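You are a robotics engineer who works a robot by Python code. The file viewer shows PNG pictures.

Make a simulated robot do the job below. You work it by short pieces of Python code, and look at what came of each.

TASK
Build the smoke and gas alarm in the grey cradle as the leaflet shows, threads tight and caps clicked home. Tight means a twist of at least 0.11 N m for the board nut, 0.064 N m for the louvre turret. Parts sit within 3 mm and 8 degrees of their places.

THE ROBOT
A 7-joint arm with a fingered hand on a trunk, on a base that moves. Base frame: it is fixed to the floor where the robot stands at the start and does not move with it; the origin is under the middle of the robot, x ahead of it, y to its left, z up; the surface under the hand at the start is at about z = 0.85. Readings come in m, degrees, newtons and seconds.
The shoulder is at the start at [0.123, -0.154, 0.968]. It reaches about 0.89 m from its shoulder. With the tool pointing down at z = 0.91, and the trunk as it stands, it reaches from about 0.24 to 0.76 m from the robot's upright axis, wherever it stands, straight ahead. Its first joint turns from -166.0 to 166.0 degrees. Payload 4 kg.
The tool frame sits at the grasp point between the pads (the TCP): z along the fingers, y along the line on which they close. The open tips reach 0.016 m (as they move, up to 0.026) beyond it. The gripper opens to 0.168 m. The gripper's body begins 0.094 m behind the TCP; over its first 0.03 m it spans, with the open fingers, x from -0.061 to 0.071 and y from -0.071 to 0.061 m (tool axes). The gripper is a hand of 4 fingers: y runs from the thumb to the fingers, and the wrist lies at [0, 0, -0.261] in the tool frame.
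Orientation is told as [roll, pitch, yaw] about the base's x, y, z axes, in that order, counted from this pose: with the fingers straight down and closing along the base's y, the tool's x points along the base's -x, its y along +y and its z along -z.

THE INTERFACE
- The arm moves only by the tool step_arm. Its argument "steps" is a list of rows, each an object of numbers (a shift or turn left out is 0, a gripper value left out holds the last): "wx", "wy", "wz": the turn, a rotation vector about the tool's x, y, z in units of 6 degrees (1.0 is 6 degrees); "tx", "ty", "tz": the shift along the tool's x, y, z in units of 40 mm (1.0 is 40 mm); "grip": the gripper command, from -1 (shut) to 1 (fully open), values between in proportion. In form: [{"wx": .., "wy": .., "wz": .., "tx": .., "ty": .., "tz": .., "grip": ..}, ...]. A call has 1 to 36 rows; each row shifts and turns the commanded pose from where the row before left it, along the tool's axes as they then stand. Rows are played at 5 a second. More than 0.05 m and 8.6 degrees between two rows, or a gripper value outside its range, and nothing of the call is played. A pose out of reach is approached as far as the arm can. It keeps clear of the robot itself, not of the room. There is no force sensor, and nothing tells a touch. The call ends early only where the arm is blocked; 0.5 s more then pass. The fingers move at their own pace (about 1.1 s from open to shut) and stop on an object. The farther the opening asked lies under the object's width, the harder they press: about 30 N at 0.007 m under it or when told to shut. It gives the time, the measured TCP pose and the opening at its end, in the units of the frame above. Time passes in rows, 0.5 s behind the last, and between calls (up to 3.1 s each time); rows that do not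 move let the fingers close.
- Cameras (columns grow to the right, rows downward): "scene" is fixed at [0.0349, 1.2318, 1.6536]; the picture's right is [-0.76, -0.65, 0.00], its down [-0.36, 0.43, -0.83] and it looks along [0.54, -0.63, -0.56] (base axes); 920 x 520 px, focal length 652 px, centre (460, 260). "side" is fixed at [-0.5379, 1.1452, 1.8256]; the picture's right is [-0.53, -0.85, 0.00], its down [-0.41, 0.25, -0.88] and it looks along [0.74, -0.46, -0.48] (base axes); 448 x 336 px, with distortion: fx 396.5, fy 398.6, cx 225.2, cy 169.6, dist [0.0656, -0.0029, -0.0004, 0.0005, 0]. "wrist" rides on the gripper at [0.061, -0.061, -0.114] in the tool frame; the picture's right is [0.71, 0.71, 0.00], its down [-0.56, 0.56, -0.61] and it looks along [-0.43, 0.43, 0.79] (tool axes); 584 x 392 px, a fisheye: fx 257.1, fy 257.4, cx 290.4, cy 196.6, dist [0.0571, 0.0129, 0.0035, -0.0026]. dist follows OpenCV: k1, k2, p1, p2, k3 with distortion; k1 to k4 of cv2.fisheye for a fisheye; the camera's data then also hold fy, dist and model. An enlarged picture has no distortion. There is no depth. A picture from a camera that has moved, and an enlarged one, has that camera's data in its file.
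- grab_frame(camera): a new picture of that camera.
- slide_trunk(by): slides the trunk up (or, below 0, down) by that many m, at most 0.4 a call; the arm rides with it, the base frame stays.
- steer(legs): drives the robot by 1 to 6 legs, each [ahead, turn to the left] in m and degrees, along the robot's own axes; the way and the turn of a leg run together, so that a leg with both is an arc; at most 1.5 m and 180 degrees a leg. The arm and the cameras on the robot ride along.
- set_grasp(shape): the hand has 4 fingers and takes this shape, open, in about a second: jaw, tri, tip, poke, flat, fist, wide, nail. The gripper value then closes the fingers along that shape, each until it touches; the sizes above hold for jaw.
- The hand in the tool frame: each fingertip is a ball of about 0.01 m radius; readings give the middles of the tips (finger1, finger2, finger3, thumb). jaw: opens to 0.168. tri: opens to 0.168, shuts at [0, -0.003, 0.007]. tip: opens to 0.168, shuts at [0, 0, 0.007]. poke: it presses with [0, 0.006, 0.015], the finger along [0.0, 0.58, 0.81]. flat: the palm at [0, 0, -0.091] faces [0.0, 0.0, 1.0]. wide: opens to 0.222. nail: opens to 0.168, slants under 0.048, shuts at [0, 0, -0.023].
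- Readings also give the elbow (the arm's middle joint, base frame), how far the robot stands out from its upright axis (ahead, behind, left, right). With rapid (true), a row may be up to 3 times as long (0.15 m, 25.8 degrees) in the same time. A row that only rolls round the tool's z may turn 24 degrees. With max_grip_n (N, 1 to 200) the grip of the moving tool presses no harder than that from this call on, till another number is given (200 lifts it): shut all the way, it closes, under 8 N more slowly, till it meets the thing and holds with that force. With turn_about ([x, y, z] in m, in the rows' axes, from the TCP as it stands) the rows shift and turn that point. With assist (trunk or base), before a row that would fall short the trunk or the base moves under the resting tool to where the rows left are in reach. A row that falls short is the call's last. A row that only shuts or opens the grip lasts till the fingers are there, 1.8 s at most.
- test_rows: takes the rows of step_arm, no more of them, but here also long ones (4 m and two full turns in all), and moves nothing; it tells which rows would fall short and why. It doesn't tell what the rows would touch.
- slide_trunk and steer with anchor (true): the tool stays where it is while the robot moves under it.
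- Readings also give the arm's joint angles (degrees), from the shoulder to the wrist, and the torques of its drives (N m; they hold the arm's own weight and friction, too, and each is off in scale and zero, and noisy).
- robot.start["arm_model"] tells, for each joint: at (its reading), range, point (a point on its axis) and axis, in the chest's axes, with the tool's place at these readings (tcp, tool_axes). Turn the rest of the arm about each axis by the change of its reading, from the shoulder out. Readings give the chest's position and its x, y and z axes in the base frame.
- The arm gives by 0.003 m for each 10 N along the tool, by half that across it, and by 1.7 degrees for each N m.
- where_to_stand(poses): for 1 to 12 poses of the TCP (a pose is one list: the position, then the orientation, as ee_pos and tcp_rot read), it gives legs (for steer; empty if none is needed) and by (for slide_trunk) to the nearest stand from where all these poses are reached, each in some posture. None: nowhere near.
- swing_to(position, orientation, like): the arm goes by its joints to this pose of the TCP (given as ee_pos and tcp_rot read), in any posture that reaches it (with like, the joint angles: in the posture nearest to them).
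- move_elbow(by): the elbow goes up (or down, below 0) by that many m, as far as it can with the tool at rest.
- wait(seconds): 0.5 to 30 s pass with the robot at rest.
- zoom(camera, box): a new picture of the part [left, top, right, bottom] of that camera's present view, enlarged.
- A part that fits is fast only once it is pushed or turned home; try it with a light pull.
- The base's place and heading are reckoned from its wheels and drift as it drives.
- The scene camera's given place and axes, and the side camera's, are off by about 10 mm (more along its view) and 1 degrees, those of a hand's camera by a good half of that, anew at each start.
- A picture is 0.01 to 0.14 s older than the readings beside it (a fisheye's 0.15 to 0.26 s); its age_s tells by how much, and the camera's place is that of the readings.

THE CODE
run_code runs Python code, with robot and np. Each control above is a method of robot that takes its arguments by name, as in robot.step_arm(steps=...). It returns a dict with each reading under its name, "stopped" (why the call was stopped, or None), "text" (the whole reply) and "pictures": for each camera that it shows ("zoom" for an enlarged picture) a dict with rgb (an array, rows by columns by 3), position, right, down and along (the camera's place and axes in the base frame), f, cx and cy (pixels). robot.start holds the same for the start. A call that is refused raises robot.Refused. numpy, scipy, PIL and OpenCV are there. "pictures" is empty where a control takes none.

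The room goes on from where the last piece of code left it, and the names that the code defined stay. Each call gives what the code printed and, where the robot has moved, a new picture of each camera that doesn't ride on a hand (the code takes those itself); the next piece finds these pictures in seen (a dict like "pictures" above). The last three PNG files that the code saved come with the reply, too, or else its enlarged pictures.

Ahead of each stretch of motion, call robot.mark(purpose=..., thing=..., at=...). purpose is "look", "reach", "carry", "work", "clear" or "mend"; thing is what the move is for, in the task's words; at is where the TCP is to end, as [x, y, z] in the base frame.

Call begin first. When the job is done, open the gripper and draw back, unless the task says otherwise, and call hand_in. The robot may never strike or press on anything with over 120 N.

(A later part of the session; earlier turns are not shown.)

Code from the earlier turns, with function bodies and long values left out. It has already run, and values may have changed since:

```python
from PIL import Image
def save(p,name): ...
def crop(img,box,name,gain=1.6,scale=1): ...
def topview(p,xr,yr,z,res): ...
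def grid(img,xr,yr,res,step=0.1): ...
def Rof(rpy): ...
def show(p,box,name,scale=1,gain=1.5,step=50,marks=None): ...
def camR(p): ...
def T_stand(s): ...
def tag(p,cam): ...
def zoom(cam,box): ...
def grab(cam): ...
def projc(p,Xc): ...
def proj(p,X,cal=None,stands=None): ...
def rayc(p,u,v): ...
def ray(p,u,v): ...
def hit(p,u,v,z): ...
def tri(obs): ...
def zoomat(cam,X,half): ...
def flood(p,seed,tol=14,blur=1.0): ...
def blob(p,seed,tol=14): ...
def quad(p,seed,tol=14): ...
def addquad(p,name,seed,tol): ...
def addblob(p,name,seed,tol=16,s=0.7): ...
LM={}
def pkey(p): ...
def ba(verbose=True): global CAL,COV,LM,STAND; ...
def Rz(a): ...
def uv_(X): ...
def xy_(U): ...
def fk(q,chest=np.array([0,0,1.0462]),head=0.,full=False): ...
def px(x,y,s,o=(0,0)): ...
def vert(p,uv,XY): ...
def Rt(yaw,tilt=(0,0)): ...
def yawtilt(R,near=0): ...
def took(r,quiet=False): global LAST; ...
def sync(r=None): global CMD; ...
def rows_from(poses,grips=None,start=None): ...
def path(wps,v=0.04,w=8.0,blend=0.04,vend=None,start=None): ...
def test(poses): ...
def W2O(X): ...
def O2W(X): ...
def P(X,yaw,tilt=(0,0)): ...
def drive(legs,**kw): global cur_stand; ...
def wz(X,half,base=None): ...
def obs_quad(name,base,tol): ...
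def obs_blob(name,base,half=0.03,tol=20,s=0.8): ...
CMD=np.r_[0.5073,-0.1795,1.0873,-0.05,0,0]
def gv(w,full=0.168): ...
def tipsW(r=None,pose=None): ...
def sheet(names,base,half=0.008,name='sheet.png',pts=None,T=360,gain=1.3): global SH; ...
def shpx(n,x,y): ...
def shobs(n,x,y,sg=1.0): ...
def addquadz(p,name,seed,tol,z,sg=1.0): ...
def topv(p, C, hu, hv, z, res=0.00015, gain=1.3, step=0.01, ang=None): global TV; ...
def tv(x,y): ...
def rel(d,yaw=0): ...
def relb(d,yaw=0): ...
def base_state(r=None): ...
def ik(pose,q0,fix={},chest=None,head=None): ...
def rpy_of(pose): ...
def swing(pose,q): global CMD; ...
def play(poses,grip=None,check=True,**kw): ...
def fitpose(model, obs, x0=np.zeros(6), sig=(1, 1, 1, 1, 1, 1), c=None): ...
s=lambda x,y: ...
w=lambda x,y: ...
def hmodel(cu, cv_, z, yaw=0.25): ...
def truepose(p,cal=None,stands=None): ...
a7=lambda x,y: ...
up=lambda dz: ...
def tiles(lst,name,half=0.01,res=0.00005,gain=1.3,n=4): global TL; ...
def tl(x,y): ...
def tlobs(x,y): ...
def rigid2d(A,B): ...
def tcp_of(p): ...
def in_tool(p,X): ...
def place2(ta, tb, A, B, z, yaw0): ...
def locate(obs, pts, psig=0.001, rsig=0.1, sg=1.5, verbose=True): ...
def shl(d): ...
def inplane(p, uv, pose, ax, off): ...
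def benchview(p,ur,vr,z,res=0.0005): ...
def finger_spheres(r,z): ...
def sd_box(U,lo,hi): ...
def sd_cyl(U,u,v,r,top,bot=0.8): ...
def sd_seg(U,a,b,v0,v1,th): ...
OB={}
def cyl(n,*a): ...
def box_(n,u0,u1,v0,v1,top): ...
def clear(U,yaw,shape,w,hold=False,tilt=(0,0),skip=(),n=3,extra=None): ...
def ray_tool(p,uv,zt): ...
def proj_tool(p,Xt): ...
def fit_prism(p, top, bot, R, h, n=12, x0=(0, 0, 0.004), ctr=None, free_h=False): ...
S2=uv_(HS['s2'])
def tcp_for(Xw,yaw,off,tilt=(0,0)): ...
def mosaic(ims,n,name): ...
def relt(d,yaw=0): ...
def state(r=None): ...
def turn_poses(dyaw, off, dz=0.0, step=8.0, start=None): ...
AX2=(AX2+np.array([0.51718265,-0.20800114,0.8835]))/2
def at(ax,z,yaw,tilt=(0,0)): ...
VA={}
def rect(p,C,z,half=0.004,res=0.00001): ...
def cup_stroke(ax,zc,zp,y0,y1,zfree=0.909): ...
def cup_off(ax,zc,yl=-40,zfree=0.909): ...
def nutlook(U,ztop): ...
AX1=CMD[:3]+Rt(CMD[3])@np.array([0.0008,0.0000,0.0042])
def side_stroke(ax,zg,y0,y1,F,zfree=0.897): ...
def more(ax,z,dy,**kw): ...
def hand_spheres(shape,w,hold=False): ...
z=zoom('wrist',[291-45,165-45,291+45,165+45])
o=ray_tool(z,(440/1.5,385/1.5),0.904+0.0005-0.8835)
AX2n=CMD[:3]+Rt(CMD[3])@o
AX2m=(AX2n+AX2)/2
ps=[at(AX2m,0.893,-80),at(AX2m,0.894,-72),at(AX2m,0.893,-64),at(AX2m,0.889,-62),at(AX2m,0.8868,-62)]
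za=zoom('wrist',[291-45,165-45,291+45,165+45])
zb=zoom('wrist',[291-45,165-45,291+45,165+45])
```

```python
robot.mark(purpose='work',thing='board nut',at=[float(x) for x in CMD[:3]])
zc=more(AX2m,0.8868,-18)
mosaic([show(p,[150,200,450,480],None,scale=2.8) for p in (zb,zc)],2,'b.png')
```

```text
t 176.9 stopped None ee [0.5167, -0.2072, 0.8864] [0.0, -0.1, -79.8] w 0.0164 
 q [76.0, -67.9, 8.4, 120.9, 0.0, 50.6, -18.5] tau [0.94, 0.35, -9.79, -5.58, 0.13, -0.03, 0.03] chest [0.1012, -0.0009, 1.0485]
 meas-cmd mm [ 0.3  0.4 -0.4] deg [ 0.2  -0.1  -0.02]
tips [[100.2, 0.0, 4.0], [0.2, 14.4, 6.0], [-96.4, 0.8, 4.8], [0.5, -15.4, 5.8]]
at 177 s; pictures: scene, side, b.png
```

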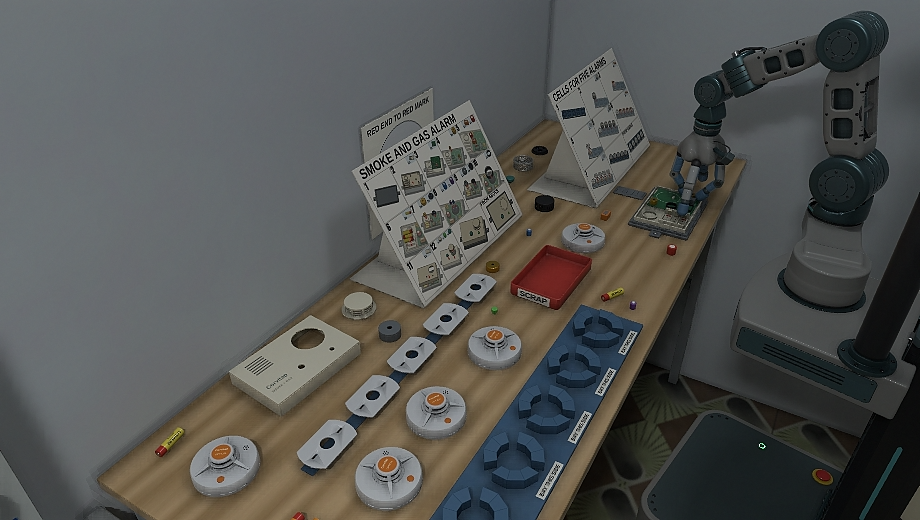

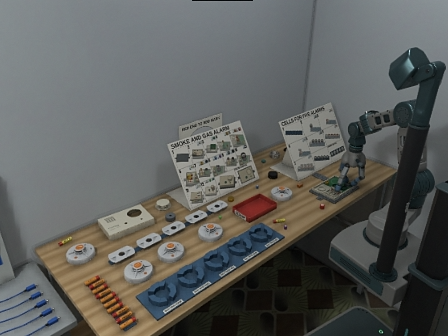

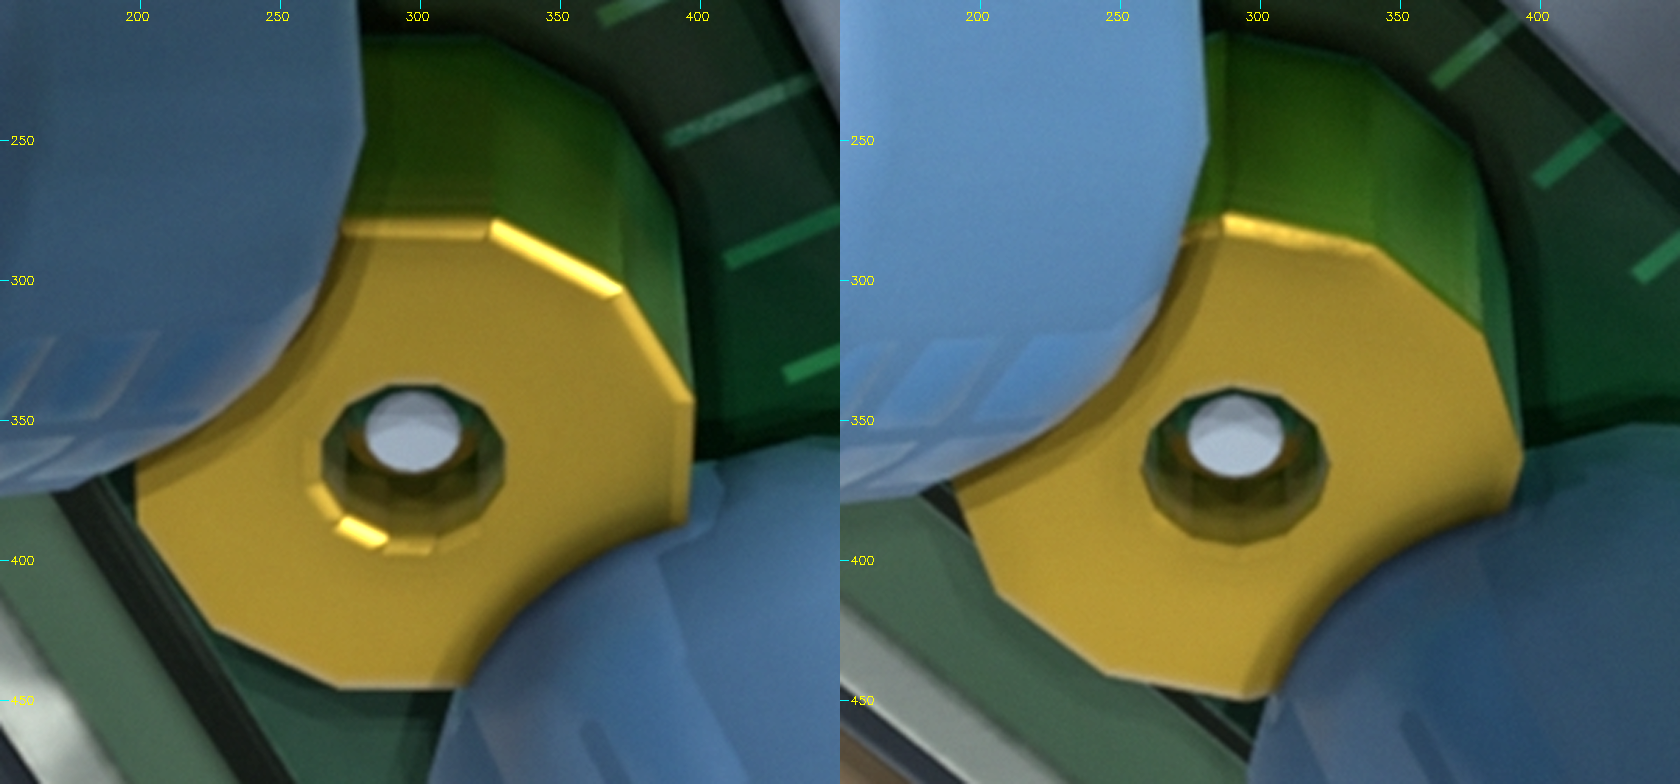

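```python
play([CMD.copy()],grip=-1,max_grip_n=20,quiet=True)
zd=more(AX2m,0.8868,-16)
mosaic([show(p,[150,200,450,480],None,scale=2.8) for p in (zc,zd)],2,'b.png')
```

```text
t 178.2 stopped None ee [0.5154, -0.2077, 0.8862] [0.0, 0.4, -95.5] w 0.0161 
 q [74.7, -65.8, 7.8, 121.7, -0.7, 50.5, -2.9] tau [0.35, 0.75, -8.89, -5.76, 0.44, -0.45, 0.33] chest [0.1009, -0.0006, 1.0485]
 meas-cmd mm [-1.  -0.1 -0.6] deg [ 0.5   0.4  -0.04]
tips [[100.2, 0.0, 4.0], [0.2, 14.4, 6.0], [-96.4, 0.8, 4.8], [-0.2, -14.0, 4.6]]
at 178 s; pictures: scene, side, b.png
```

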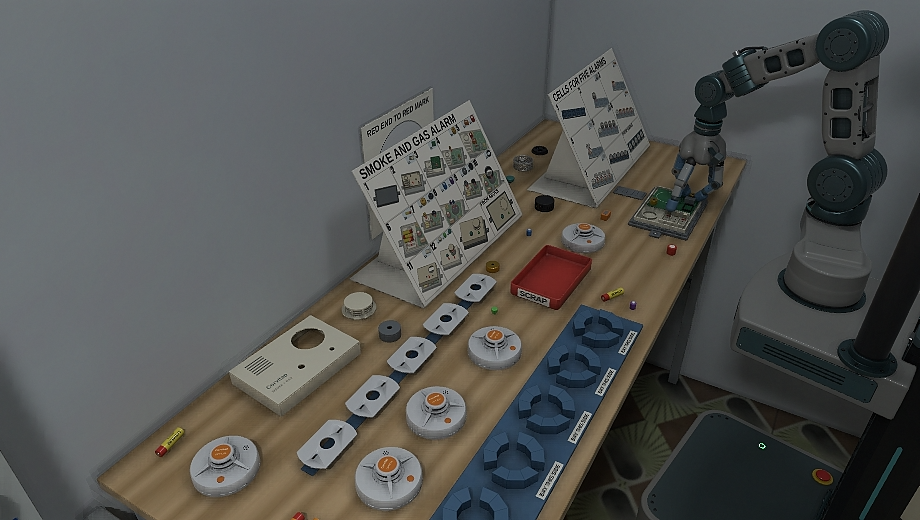

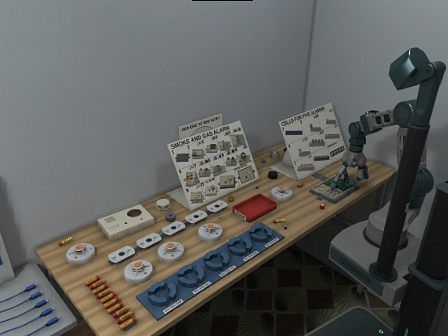

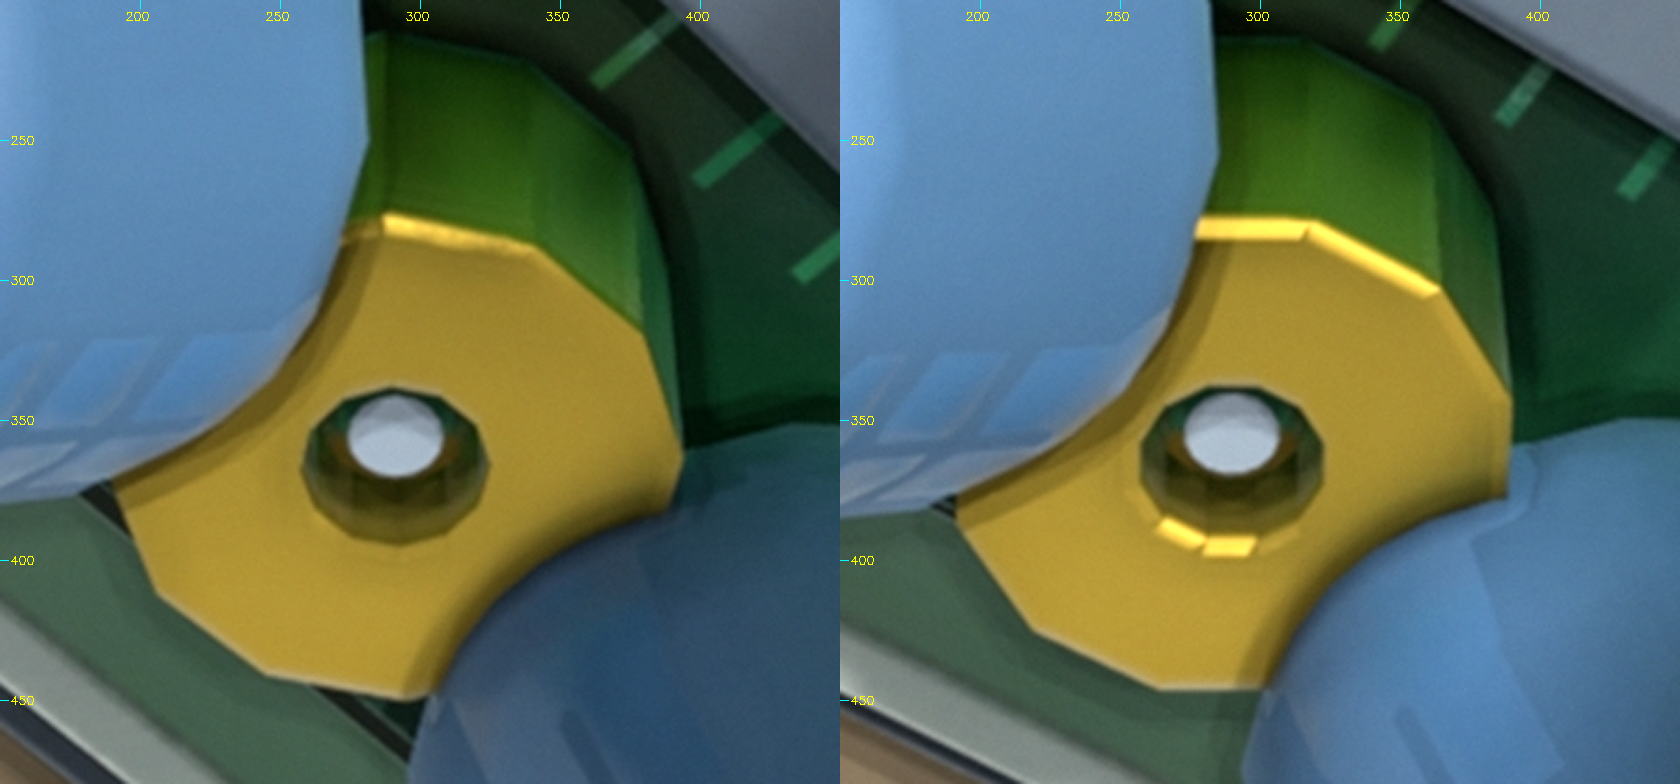

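```python
print({k:uv_(LM[k]).round(4).tolist() for k in LM})
for y in (-70,-75,-80.2,-85,-90):
    print(y,clear([0.635,-0.128,0.8685],y,'tip',0.026,skip=('orange',)),clear([0.635,-0.128,0.8685],y,'tip',0.013,hold=True,skip=('orange',)))
for z_ in (0.8925,0.895): print(clear([0.4715,-0.2365,z_],-80.2,'tip',0.013,hold=True,n=5))
zs=zoomat('scene',xy_([0.635,-0.128,0.858]),0.02); show(zs,[160,60,760,460],'c.png',scale=2,gain=2.2,marks=[proj(zs,xy_([0.635,-0.128,0.8645]))])
```

```text
{'A1': [0.8432, 0.8788, 0.8738], 'A2': [0.6082, 0.7402, 0.8738], 'A3': [0.6187, 0.6211, 0.8738], 'A4': [0.6069, 0.4201, 0.8738], 'A5': [0.6188, 0.0232, 0.8738], 'L1BL': [0.8181, 0.3826, 0.8574], 'L1BR': [0.8104, -0.0352, 0.8574], 'L1TL': [0.9686, 0.3789, 1.1162], 'L1TR': [0.9595, -0.0386, 1.1162], 'L2BL': [0.6672, -0.1605, 0.8574], 'L2BR': [0.664, -0.5758, 0.8574], 'L2TL': [0.8182, -0.1641, 1.115], 'L2TR': [0.815, -0.582, 1.115], 'gFL': [0.5587, -0.2124, 0.8595], 'gFR': [0.5583, -0.3026, 0.8598], 'gNL': [0.4571, -0.2128, 0.8595], 'gNR': [0.4572, -0.3027, 0.8596], 'k': [0.5377, -0.1704, 0.8595], 'pz': [0.768, 0.1959, 0.8646], 'red': [0.4551, -0.0541, 0.8698], 'yFL': [0.5076, -0.1413, 0.8598], 'yFR': [0.5077, -0.2024, 0.8596], 'yNL': [0.4572, -0.1414, 0.8598], 'yNR': [0.4573, -0.2025, 0.8596], 'hFL': [0.5858, -0.41, 0.8651], 'hFR': [0.5859, -0.5894, 0.865], 'hNL': [0.4664, -0.4102, 0.865], 'hNR': [0.4666, -0.5894, 0.865], 'N1': [0.6335, -0.437, 0.8636], 'r1NR': [0.5268, -0.5313, 0.8559], 'r1NL': [0.5276, -0.528, 0.855], 'r1FR': [0.5378, -0.5313, 0.856], 'r2NR': [0.5447, -0.5774, 0.8559], 'r2NL': [0.5447, -0.572, 0.8559], 'r2FL': [0.5556, -0.572, 0.8558], 'r2FR': [0.5556, -0.5775, 0.8558], 'r3NR': [0.5626, -0.5313, 0.8559], 'r3NL': [0.5635, -0.5274, 0.855], 'r3FL': [0.5744, -0.5278, 0.855], 'r3FR':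 [0.5735, -0.5312, 0.8558], 'HFL': [0.5668, -0.1316, 0.8746], 'HFR': [0.568, -0.3121, 0.8736], 'HNL': [0.4473, -0.132, 0.8757], 'HNR': [0.4487, -0.312, 0.8739], 'outFL': [0.5741, -0.1248, 0.8642], 'outNL': [0.4412, -0.1248, 0.8651], 'N2': [0.6204, 0.3345, 0.8638]}
-70 [(-5.7, 'A5t', 'f17'), (-2.7, 'A5', 'f19'), (8.2, 'L2', 'f39')] [(-21.2, 'A5', 'f19'), (-3.8, 'A5t', 'f1b8'), (2.9, 'L2', 'f39')]
-75 [(-15.5, 'A5t', 'f18'), (-2.7, 'A5', 'f19'), (14.0, 'rack', 'f39')] [(-21.2, 'A5', 'f19'), (-12.5, 'A5t', 'f1b8'), (10.7, 'L2', 'f39')]
-80.2 [(-19.7, 'A5t', 'f19'), (-2.7, 'A5', 'f19'), (13.8, 'rack', 'f39')] [(-21.2, 'A5', 'f19'), (-19.9, 'A5t', 'f1b8'), (12.0, 'rack', 'f3b9')]
-85 [(-19.7, 'A5t', 'f19'), (-2.7, 'A5', 'f19'), (13.9, 'rack', 'f39')] [(-22.3, 'A5t', 'f1b8'), (-21.2, 'A5', 'f19'), (12.4, 'rack', 'f3b9')]
-90 [(-19.7, 'A5t', 'f19'), (-2.7, 'A5', 'f19'), (11.9, 'L2', 'f23')] [(-21.2, 'A5', 'f19'), (-18.3, 'A5t', 'f1b8'), (13.5, 'L2', 'f23')]
[(-3.2, 'bayL', 'f19'), (-0.3, 'rsock', 'f29'), (0.1, 'csock', 'f28'), (2.1, 'wallN', 'th9'), (2.6, 'wallL', 'f19')]
[(-0.7, 'bayL', 'f19'), (1.9, 'rsock', 'f29'), (2.2, 'csock', 'f28'), (4.4, 'wallN', 'th9'), (5.0, 'wallL', 'f19')]
at 178 s; pictures: c.png
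```

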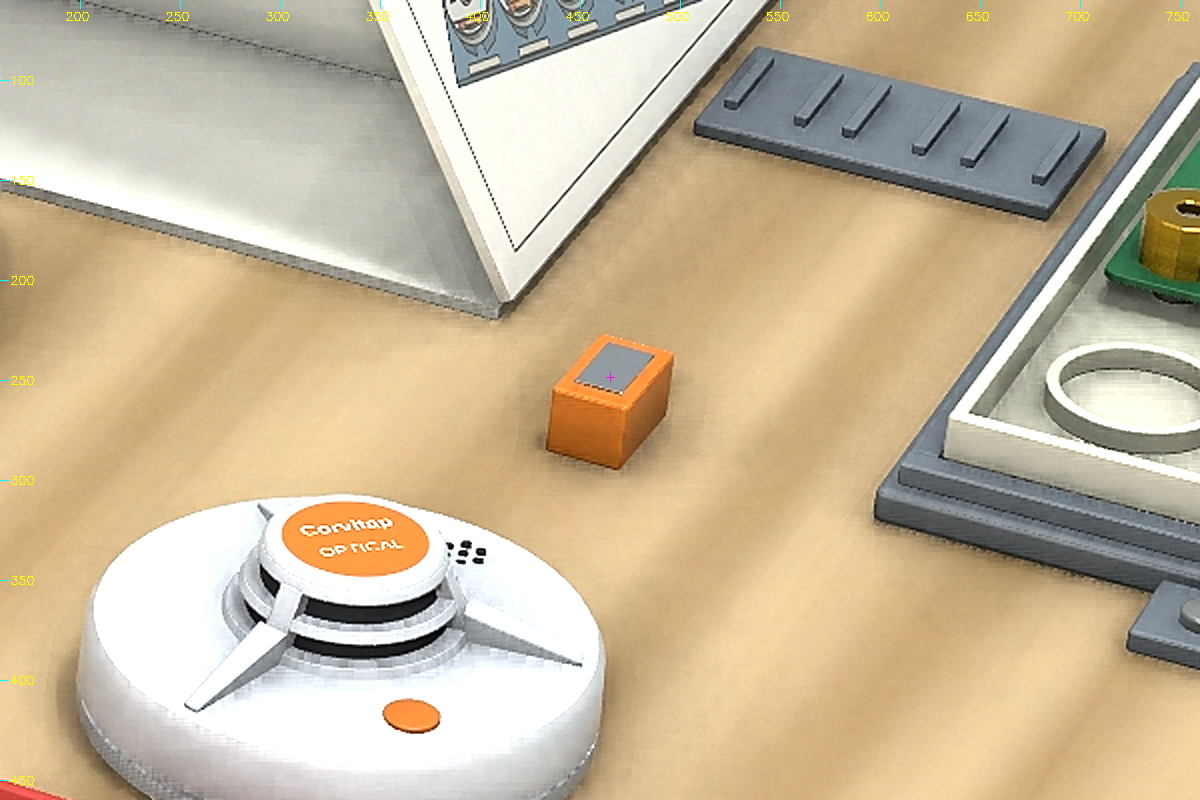

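```python
robot.mark(purpose='clear',thing='board nut',at=[float(AX2m[0]),float(AX2m[1]),0.905])
play([CMD.copy(),at(AX2m,0.890,-95),at(AX2m,0.898,-95),at(AX2m,0.908,-96)],grip=gv(0.021),max_grip_n=200,quiet=True)
Xo=xy_([0.635,-0.1235,0.918])
robot.mark(purpose='reach',thing='orange sensor',at=[float(x) for x in W2O(xy_([0.635,-0.1235,0.8685]))])
ps=path([P(xy_([0.50,-0.26,0.925]),-108),P(xy_([0.60,-0.14,0.925]),-158),P(Xo,-170.2)],v=0.035,w=8.3,blend=0.04)
print(len(ps),min(clear(uv_(O2W(p[:3])),p[3],'tip',0.021,n=1)[0] for p in ps))
r=play(ps,grip=gv(0.034))
r=took(robot.set_grasp(shape='tri')); state()
w1=grab('wrist'); show(w1,[0,0,584,392],'a.png',scale=2)
zo=wz(xy_([0.635,-0.128,0.86]),0.025,w1); show(zo,[0,0,584,584],'b.png',scale=1.5)
```

```text
11 (12.5, 'relay', 'th9')
t 182.5 stopped None ee [0.6481, -0.0136, 0.9184] [0.0, -0.3, -170.2] w 0.0359 
 q [44.3, -59.7, 17.9, 101.1, -0.3, 61.3, 95.8] tau [0.77, -0.18, -12.04, -5.46, -0.1, -0.06, -0.05] chest [0.1007, -0.0003, 1.0486]
 meas-cmd mm [0.7 0.8 0.4] deg [ 0.04 -0.05  0.3 ]
t 183.4 stopped None ee [0.6478, -0.0138, 0.9184] [-0.1, -0.1, -170.1] w 0.1661 
 q [44.4, -59.9, 17.8, 101.3, -0.3, 61.0, 95.6] tau [0.44, -0.11, -11.46, -5.9, -0.05, -0.03, -0.02] chest [0.1005, -0.0004, 1.0486]
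tips [[94.9, 0.3, 5.6], [-0.1, 91.6, 7.1], [-95.4, -0.4, 5.0], [0.5, -92.6, 6.1]]
at 183 s; pictures: scene, side, a.png, b.png
```

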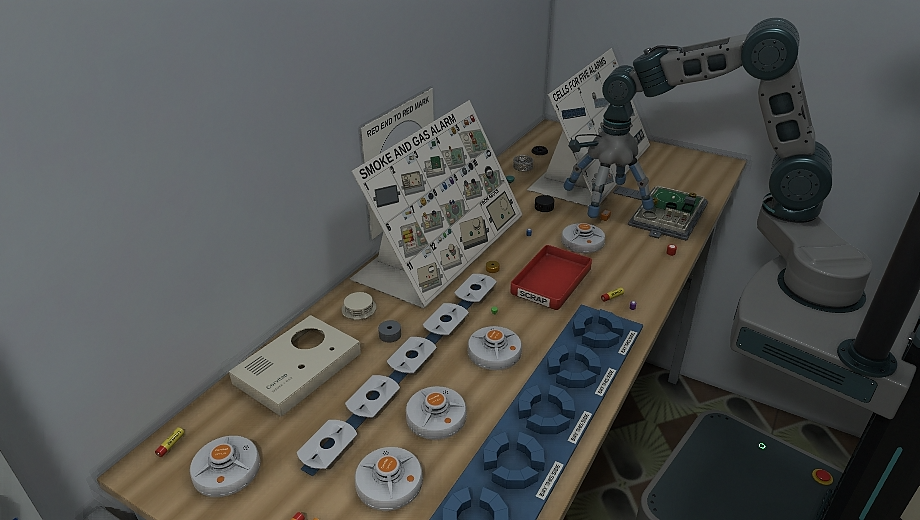

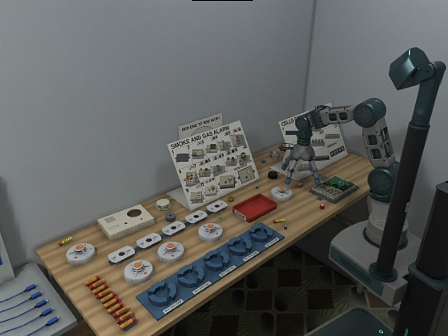

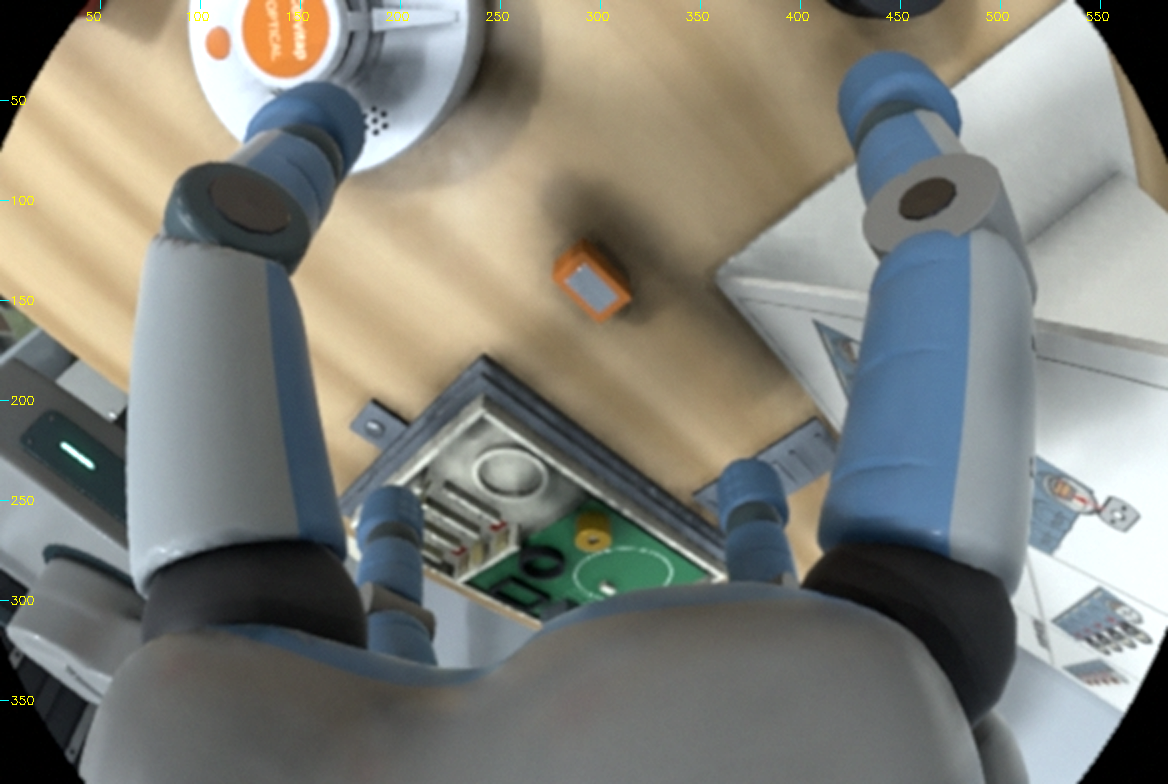

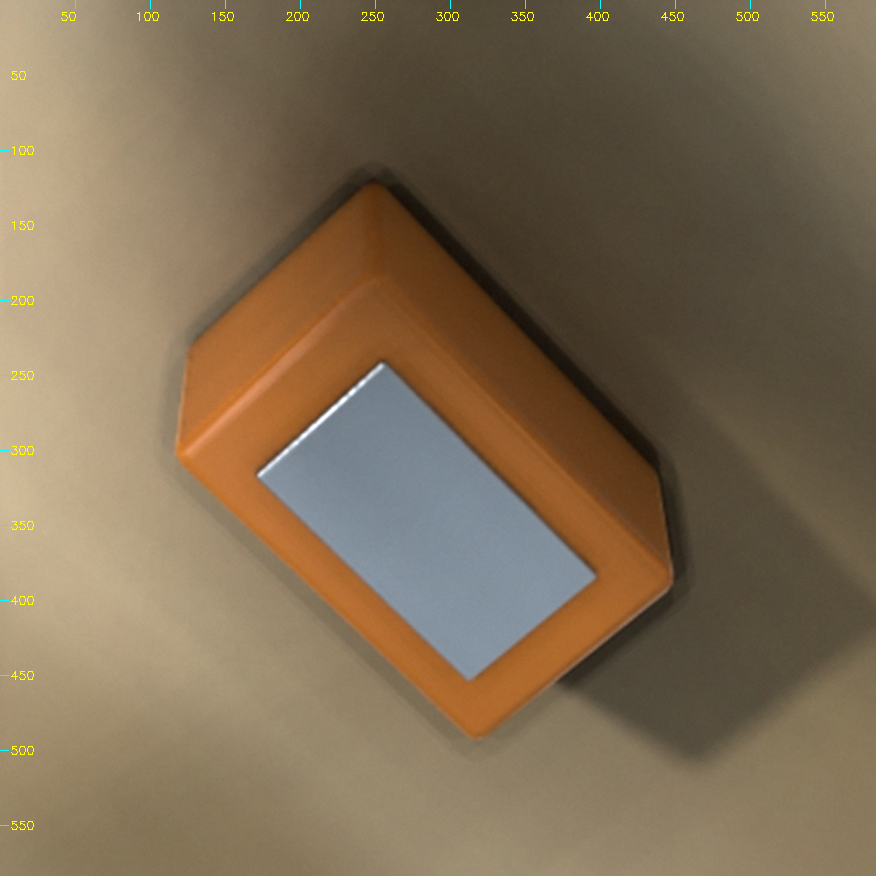

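```python
bo=[uv_(hit(zo,x/1.5,y/1.5,0.8520)) for x,y in [(375,176),(660,468),(186,348)]]
for zt in (0.8645,0.8655,0.8665):
    tp=np.array([uv_(hit(zo,x/1.5,y/1.5,zt)) for x,y in [(380,272),(678,580),(477,744),(172,455)]]); print(zt,(tp[:,:2]*1000).round(1).tolist())
print((np.array(bo)[:,:2]*1000).round(1).tolist())
lb=np.array([uv_(hit(zo,x/1.5,y/1.5,0.866)) for x,y in [(383,362),(597,577),(470,680),(257,474)]]); print((lb[:,:2]*1000).round(2).tolist(),lb.mean(0))
d=(lb[0]+lb[3]-lb[1]-lb[2])/2; print('long axis angle from v',np.degrees(np.arctan2(-d[0],d[1])))
print(uv_(tcp_of(w1)[0]),uv_(O2W(CMD[:3])),yawtilt(tcp_of(w1)[1],-170))
```

```text
0.8645 [[641.6, -116.4], [640.8, -141.9], [625.0, -141.6], [625.6, -115.7]]
0.8655 [[641.9, -116.1], [641.1, -141.4], [625.3, -141.1], [626.0, -115.4]]
0.8665 [[642.2, -115.8], [641.4, -141.0], [625.7, -140.7], [626.4, -115.2]]
[[641.9, -115.7], [641.5, -140.9], [626.5, -115.2]]
[[638.52, -119.72], [638.08, -137.78], [628.23, -137.48], [628.76, -119.47]] [ 0.63339936 -0.12861325  0.866     ]
long axis angle from v -1.5469272512151955
[ 0.63417951 -0.12237815  0.9185287 ] [ 0.635  -0.1235  0.918 ] (np.float64(-169.93365780170248), array([0.16158949, 0.26450271]))
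at 183 s; pictures: none, as the robot has not moved
```

```python
g=relb([-0.0009,-0.0018,0],-1.8); ORG=g.copy()
ps=[np.r_[g[:2],z_,g[3:]] for z_ in (0.917,0.915,0.912,0.907,0.900,0.894,0.890)]
r=play(ps,grip=gv(0.026),max_grip_n=200); state()
w1=grab('wrist'); show(w1,[0,0,584,392],'a.png',scale=2)
zo=wz(xy_([0.634,-0.128,0.866]),0.03,w1); show(zo,[0,0,584,584],'b.png',scale=1.5)
```

```text
t 185.4 stopped None ee [0.6449, -0.0159, 0.89] [-0.1, -0.2, -172.0] w 0.0325 
 q [44.6, -59.9, 20.2, 103.9, -0.3, 56.0, 97.5] tau [0.51, -0.28, -12.03, -5.47, -0.06, -0.08, 0.01] chest [0.1005, -0.0004, 1.0486]
 meas-cmd mm [-2.   0.4  0. ] deg [0.04 0.07 0.21]
tips [[27.7, 0.4, 7.2], [-0.3, 30.4, 6.7], [-28.6, -0.2, 7.2], [-0.6, -25.0, 6.8]]
at 185 s; pictures: scene, side, a.png, b.png
```

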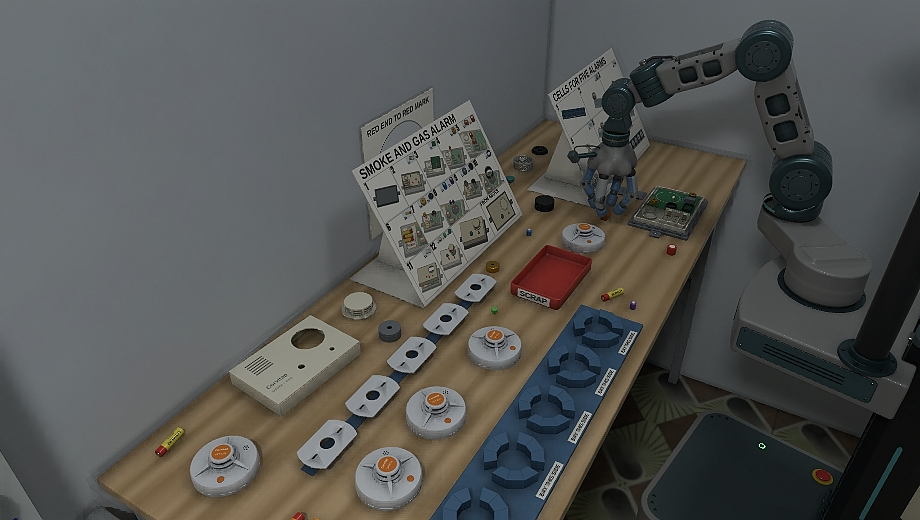

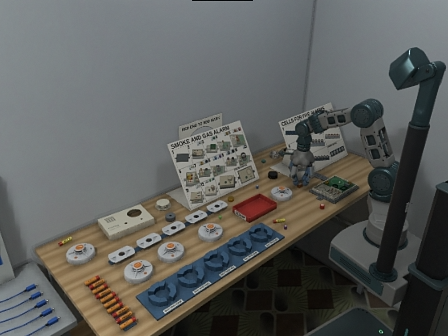

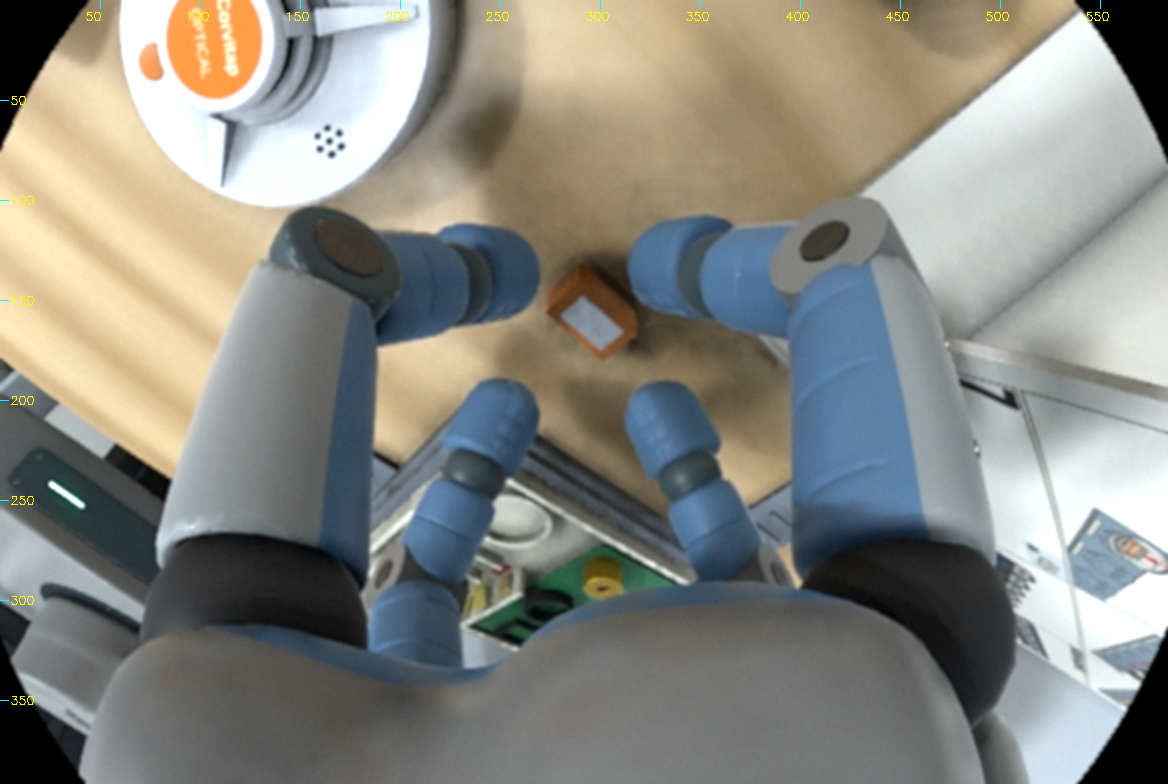

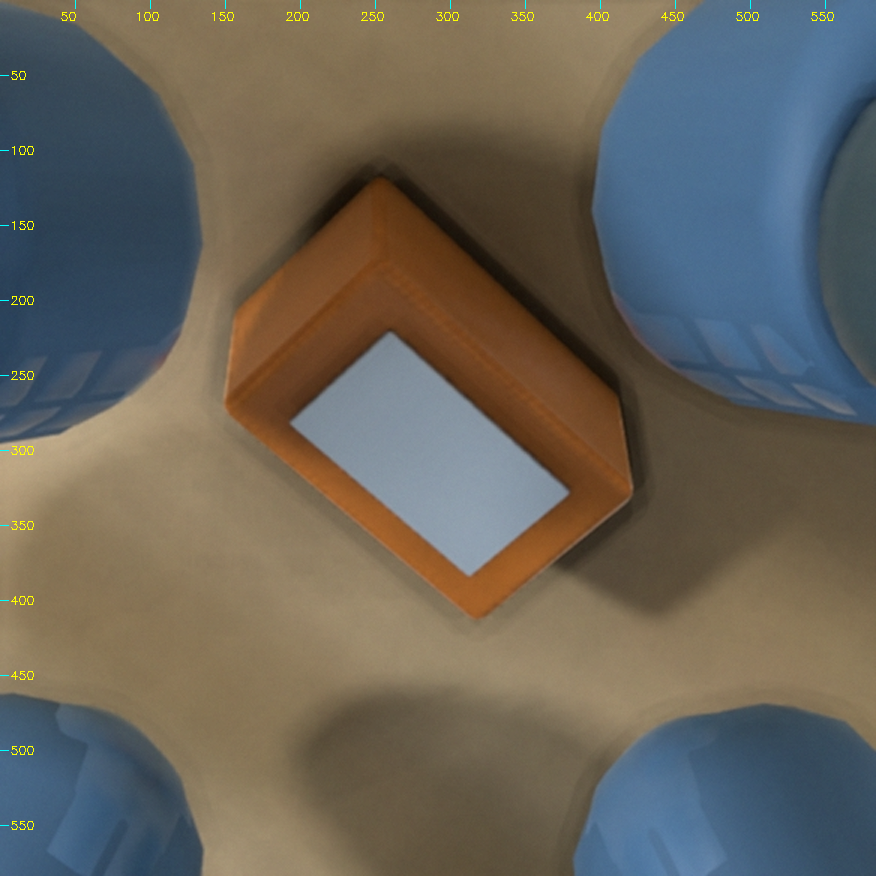

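```python
w1=grab('wrist'); show(w1,[0,0,584,392],'a.png',scale=2)
zo=wz(xy_([0.634,-0.128,0.866]),0.03,w1); show(zo,[0,0,584,584],'b.png',scale=1.5)
print(robot.start.keys())
```

```text
dict_keys(['stopped', 'text', 'time_s', 'ee_pos', 'tcp_rot', 'grip_width', 'shape', 'fingertips', 'joint angles', 'joint torques', 'elbow', 'trunk travel left (down, up)', 'robot x, y, heading', 'stands out', 'chest position', 'chest axes', 'pictures', 'arm_model'])
at 185 s; pictures: a.png, b.png
```

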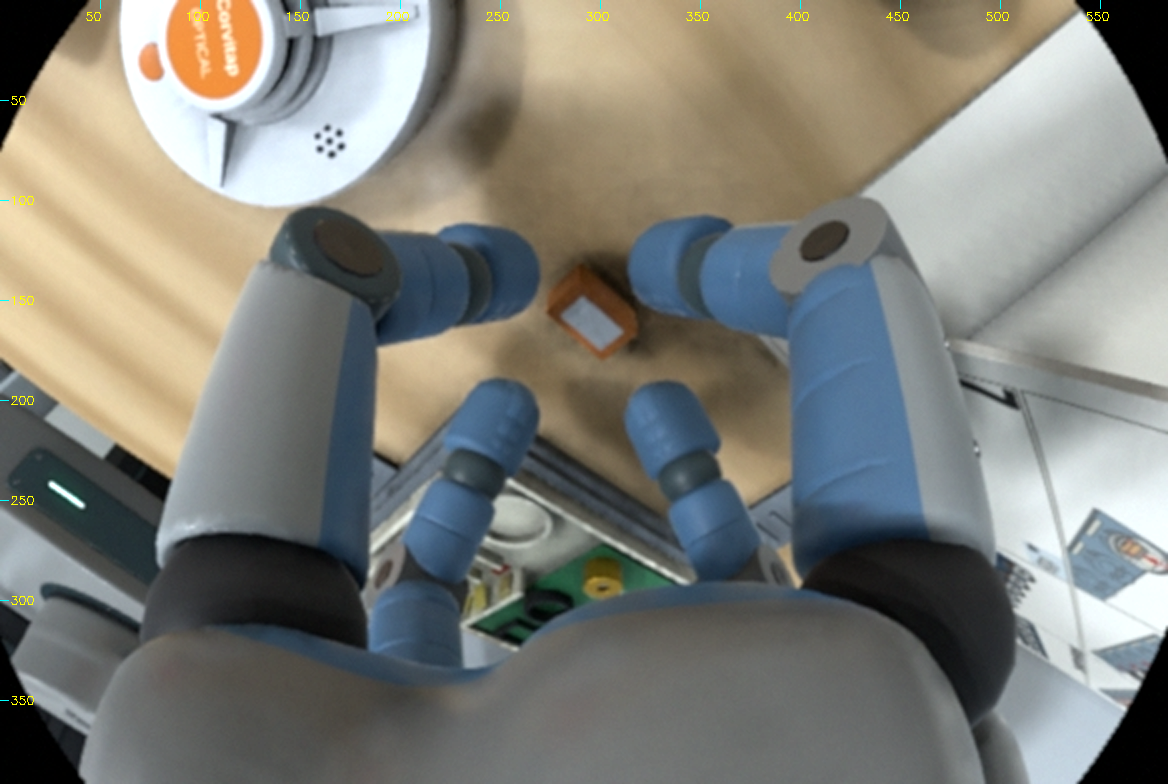

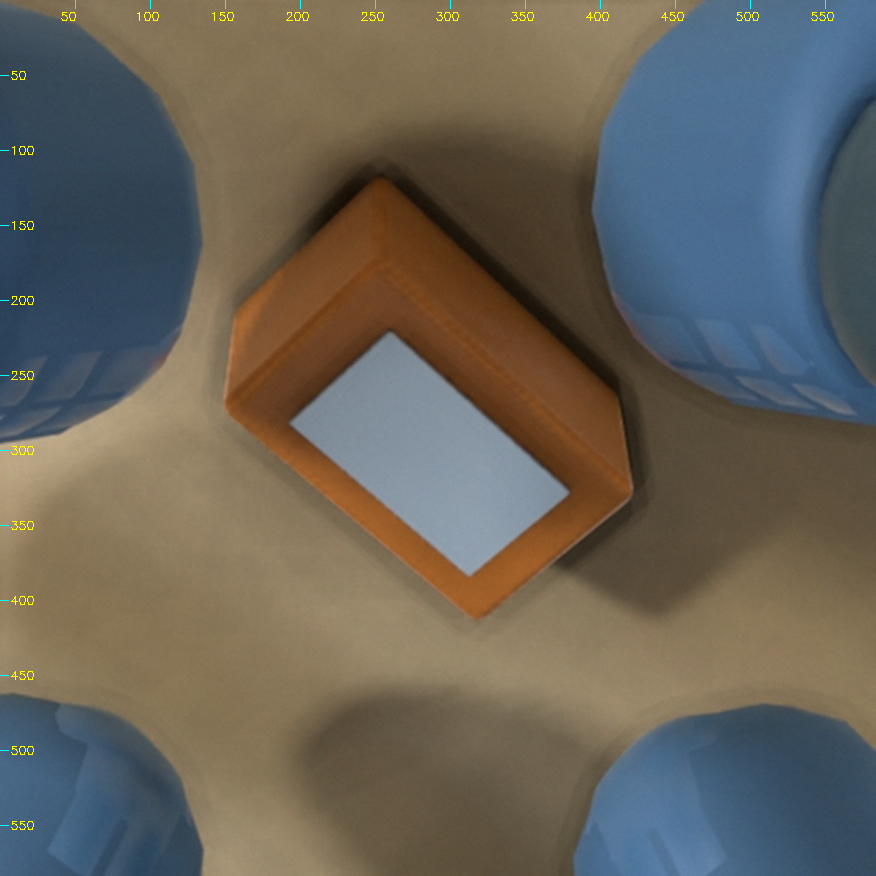

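```python
lbp=[(390,331),(570,492),(469,576),(290,423)]
lb=np.array([uv_(hit(zo,x/1.5,y/1.5,0.866)) for x,y in lbp]); d=(lb[0]+lb[3]-lb[1]-lb[2])/2
print(lb.mean(0),np.degrees(np.arctan2(-d[0],d[1])),np.linalg.norm(d),uv_(tcp_of(w1)[0]),yawtilt(tcp_of(w1)[1],-170))
ct=np.array([ray_tool(zo,(x/1.5,y/1.5),0.890+0.0003-0.866) for x,y in lbp]); print(ct.mean(0)*1000)
# socket geometry from the earlier open-hand view
p=VA['rs']; im=topv(p,[0.4715,-0.2365],0.02,0.024,0.8773,res=0.00005,step=0.005); Image.fromarray(im).save('a.png'); print(TV[:4])
p=VA['cs']; im2=topv(p,[0.5065,-0.2225],0.018,0.018,0.879,res=0.00005,step=0.005); Image.fromarray(im2).save('b.png'); print(TV[:4])
print(uv_(hit(VA['nut'],294,294.5,0.8859)),S2)
```

```text
[ 0.63332299 -0.12801799  0.866     ] -1.4573871361916104 0.017895873903625827 [ 0.63306665 -0.12340813  0.89027645] (np.float64(-171.92483550286428), array([0.18523772, 0.22020794]))
[ 0.4598224   4.71147082 24.3       ]
(np.float64(0.4915), np.float64(-0.2125), 5e-05, 0.8773)
(np.float64(0.5245), np.float64(-0.20450000000000002), 5e-05, 0.879)
[ 0.47304441 -0.29063402  0.8859    ] [ 0.47425429 -0.29059497  0.87025378]
at 185 s; pictures: a.png, b.png
```

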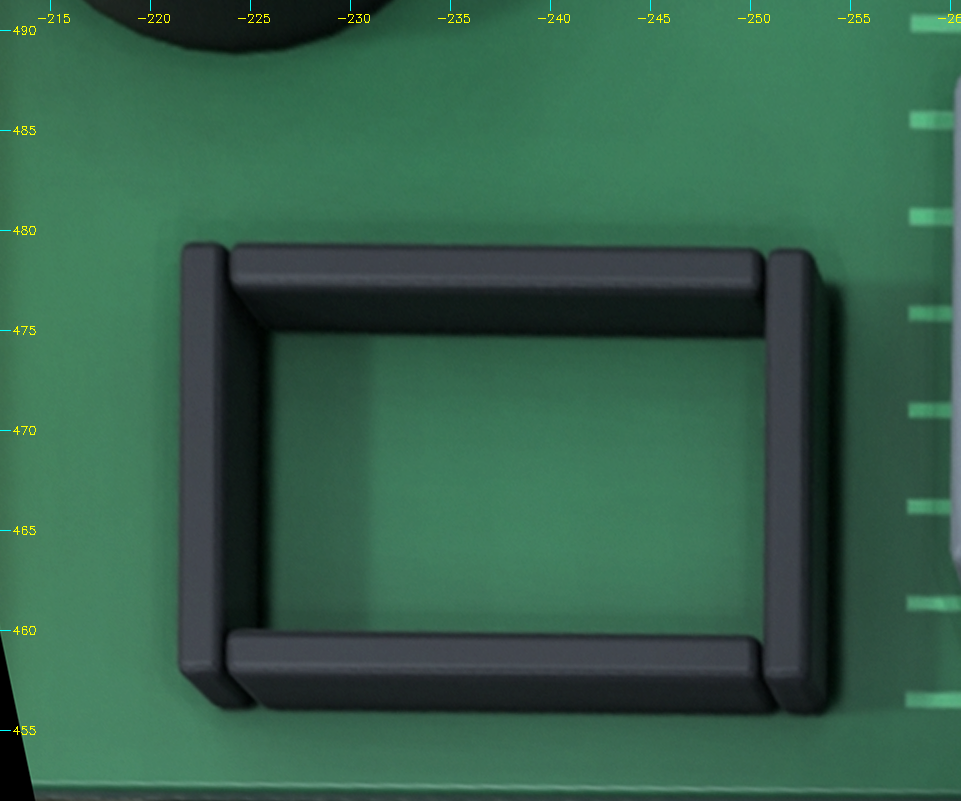

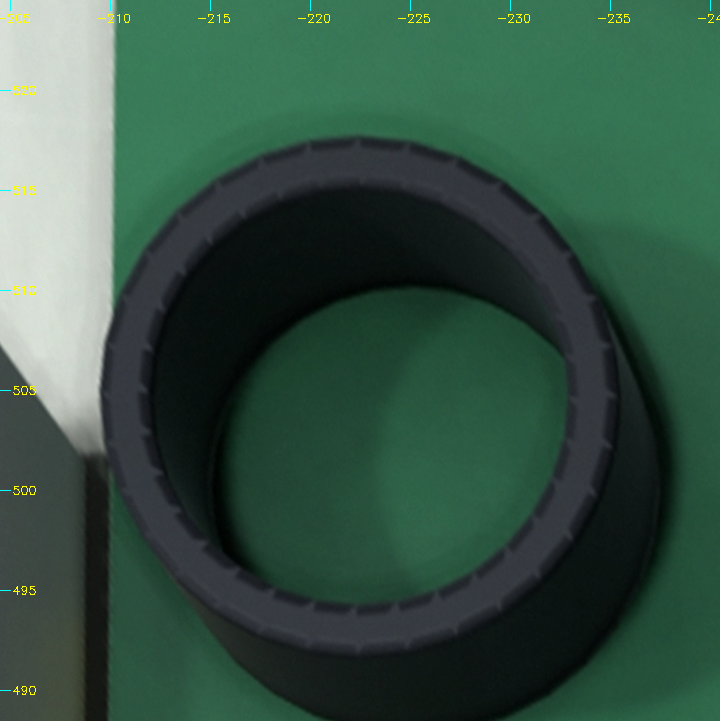

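```python
c=CMD[:3]+Rt(CMD[3])@np.array([0.00046,0.0047,0]); y=CMD[3]+45.26
g=np.r_[c-Rt(y)@np.array([0,0.002,0]),y,0,0]; g[2]=0.8690
m=g.copy(); m[2]=0.8845
r=play(path([m,g],v=0.012,w=8.4,blend=0.004,vend=[.6,.3,.15])); state()
zo=zoom('wrist',[291-55,170-55,291+55,170+55]); show(zo,[0,0,584,584],'b.png',scale=1.5)
```

```text
t 187.8 stopped None ee [0.6457, -0.0189, 0.8704] [-0.1, -0.2, -127.0] w 0.0266 
 q [49.5, -65.5, 24.4, 102.1, 0.1, 53.6, 52.9] tau [0.67, -0.22, -12.03, -4.8, -0.06, -0.08, 0.04] chest [0.1005, -0.0004, 1.0486]
 meas-cmd mm [-0.7  0.8  1.4] deg [-0.22 -0.1   0.2 ]
tips [[22.5, -0.1, 6.9], [-0.6, 23.2, 7.3], [-22.1, -0.1, 7.3], [-0.9, -23.0, 6.6]]
at 188 s; pictures: scene, side, b.png
```

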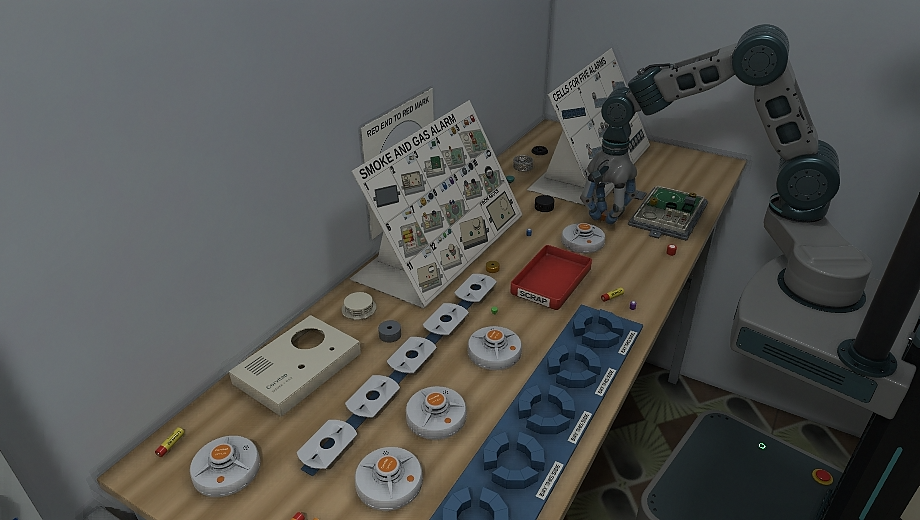

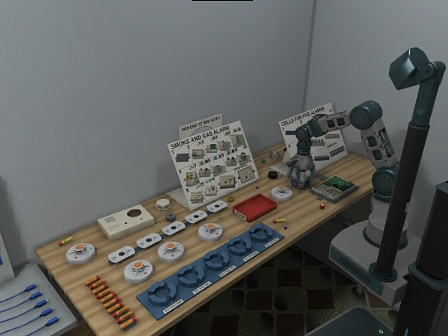

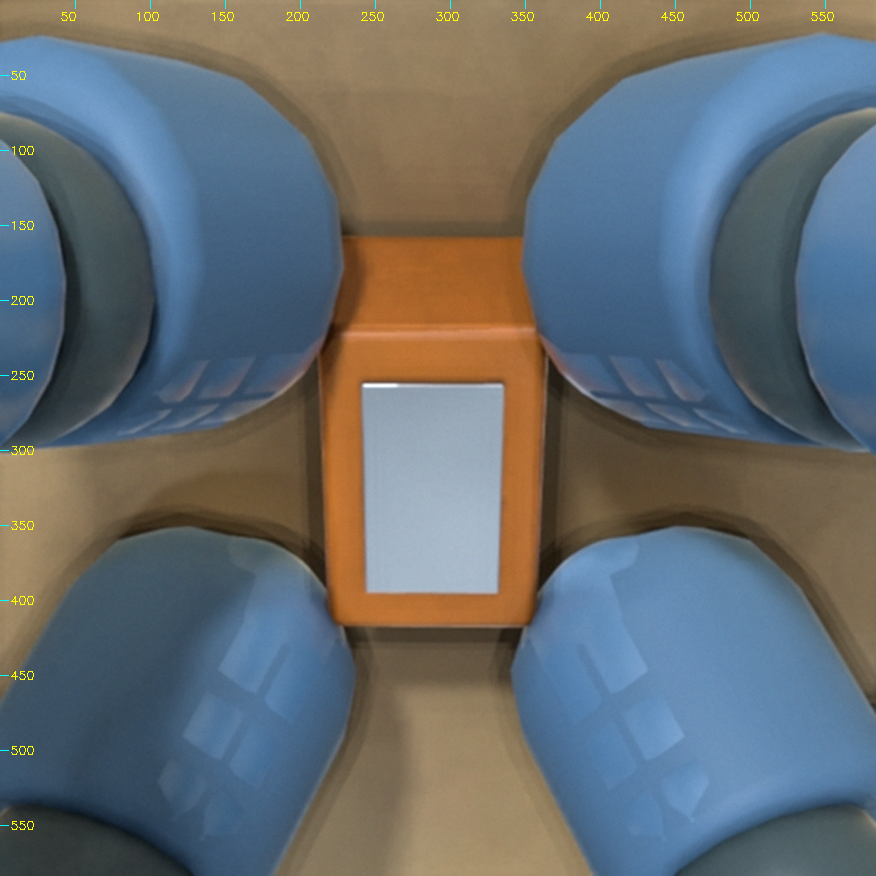

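```python
OB.pop('orange',None)
r=play([CMD.copy(),rel([0,0,0.004]),rel([0,0,0.012])],grip=-1,max_grip_n=10); state()
zo=zoom('wrist',[291-55,170-55,291+55,170+55]); show(zo,[0,0,584,584],'b.png',scale=1.5)
```

```text
t 188.9 stopped None ee [0.6472, -0.0192, 0.8807] [0.0, -0.1, -127.0] w 0.0257 
 q [49.3, -65.2, 23.0, 101.7, 0.1, 55.5, 52.9] tau [-0.1, 0.1, -12.09, -5.71, -0.09, 0.05, 0.0] chest [0.1005, -0.0004, 1.0486]
 meas-cmd mm [ 0.8  0.5 -0.3] deg [-0.22 -0.08  0.06]
tips [[19.9, -0.1, 5.4], [0.0, 20.5, 6.0], [-21.3, -0.1, 5.8], [-0.7, -21.4, 6.1]]
at 189 s; pictures: scene, side, b.png
```

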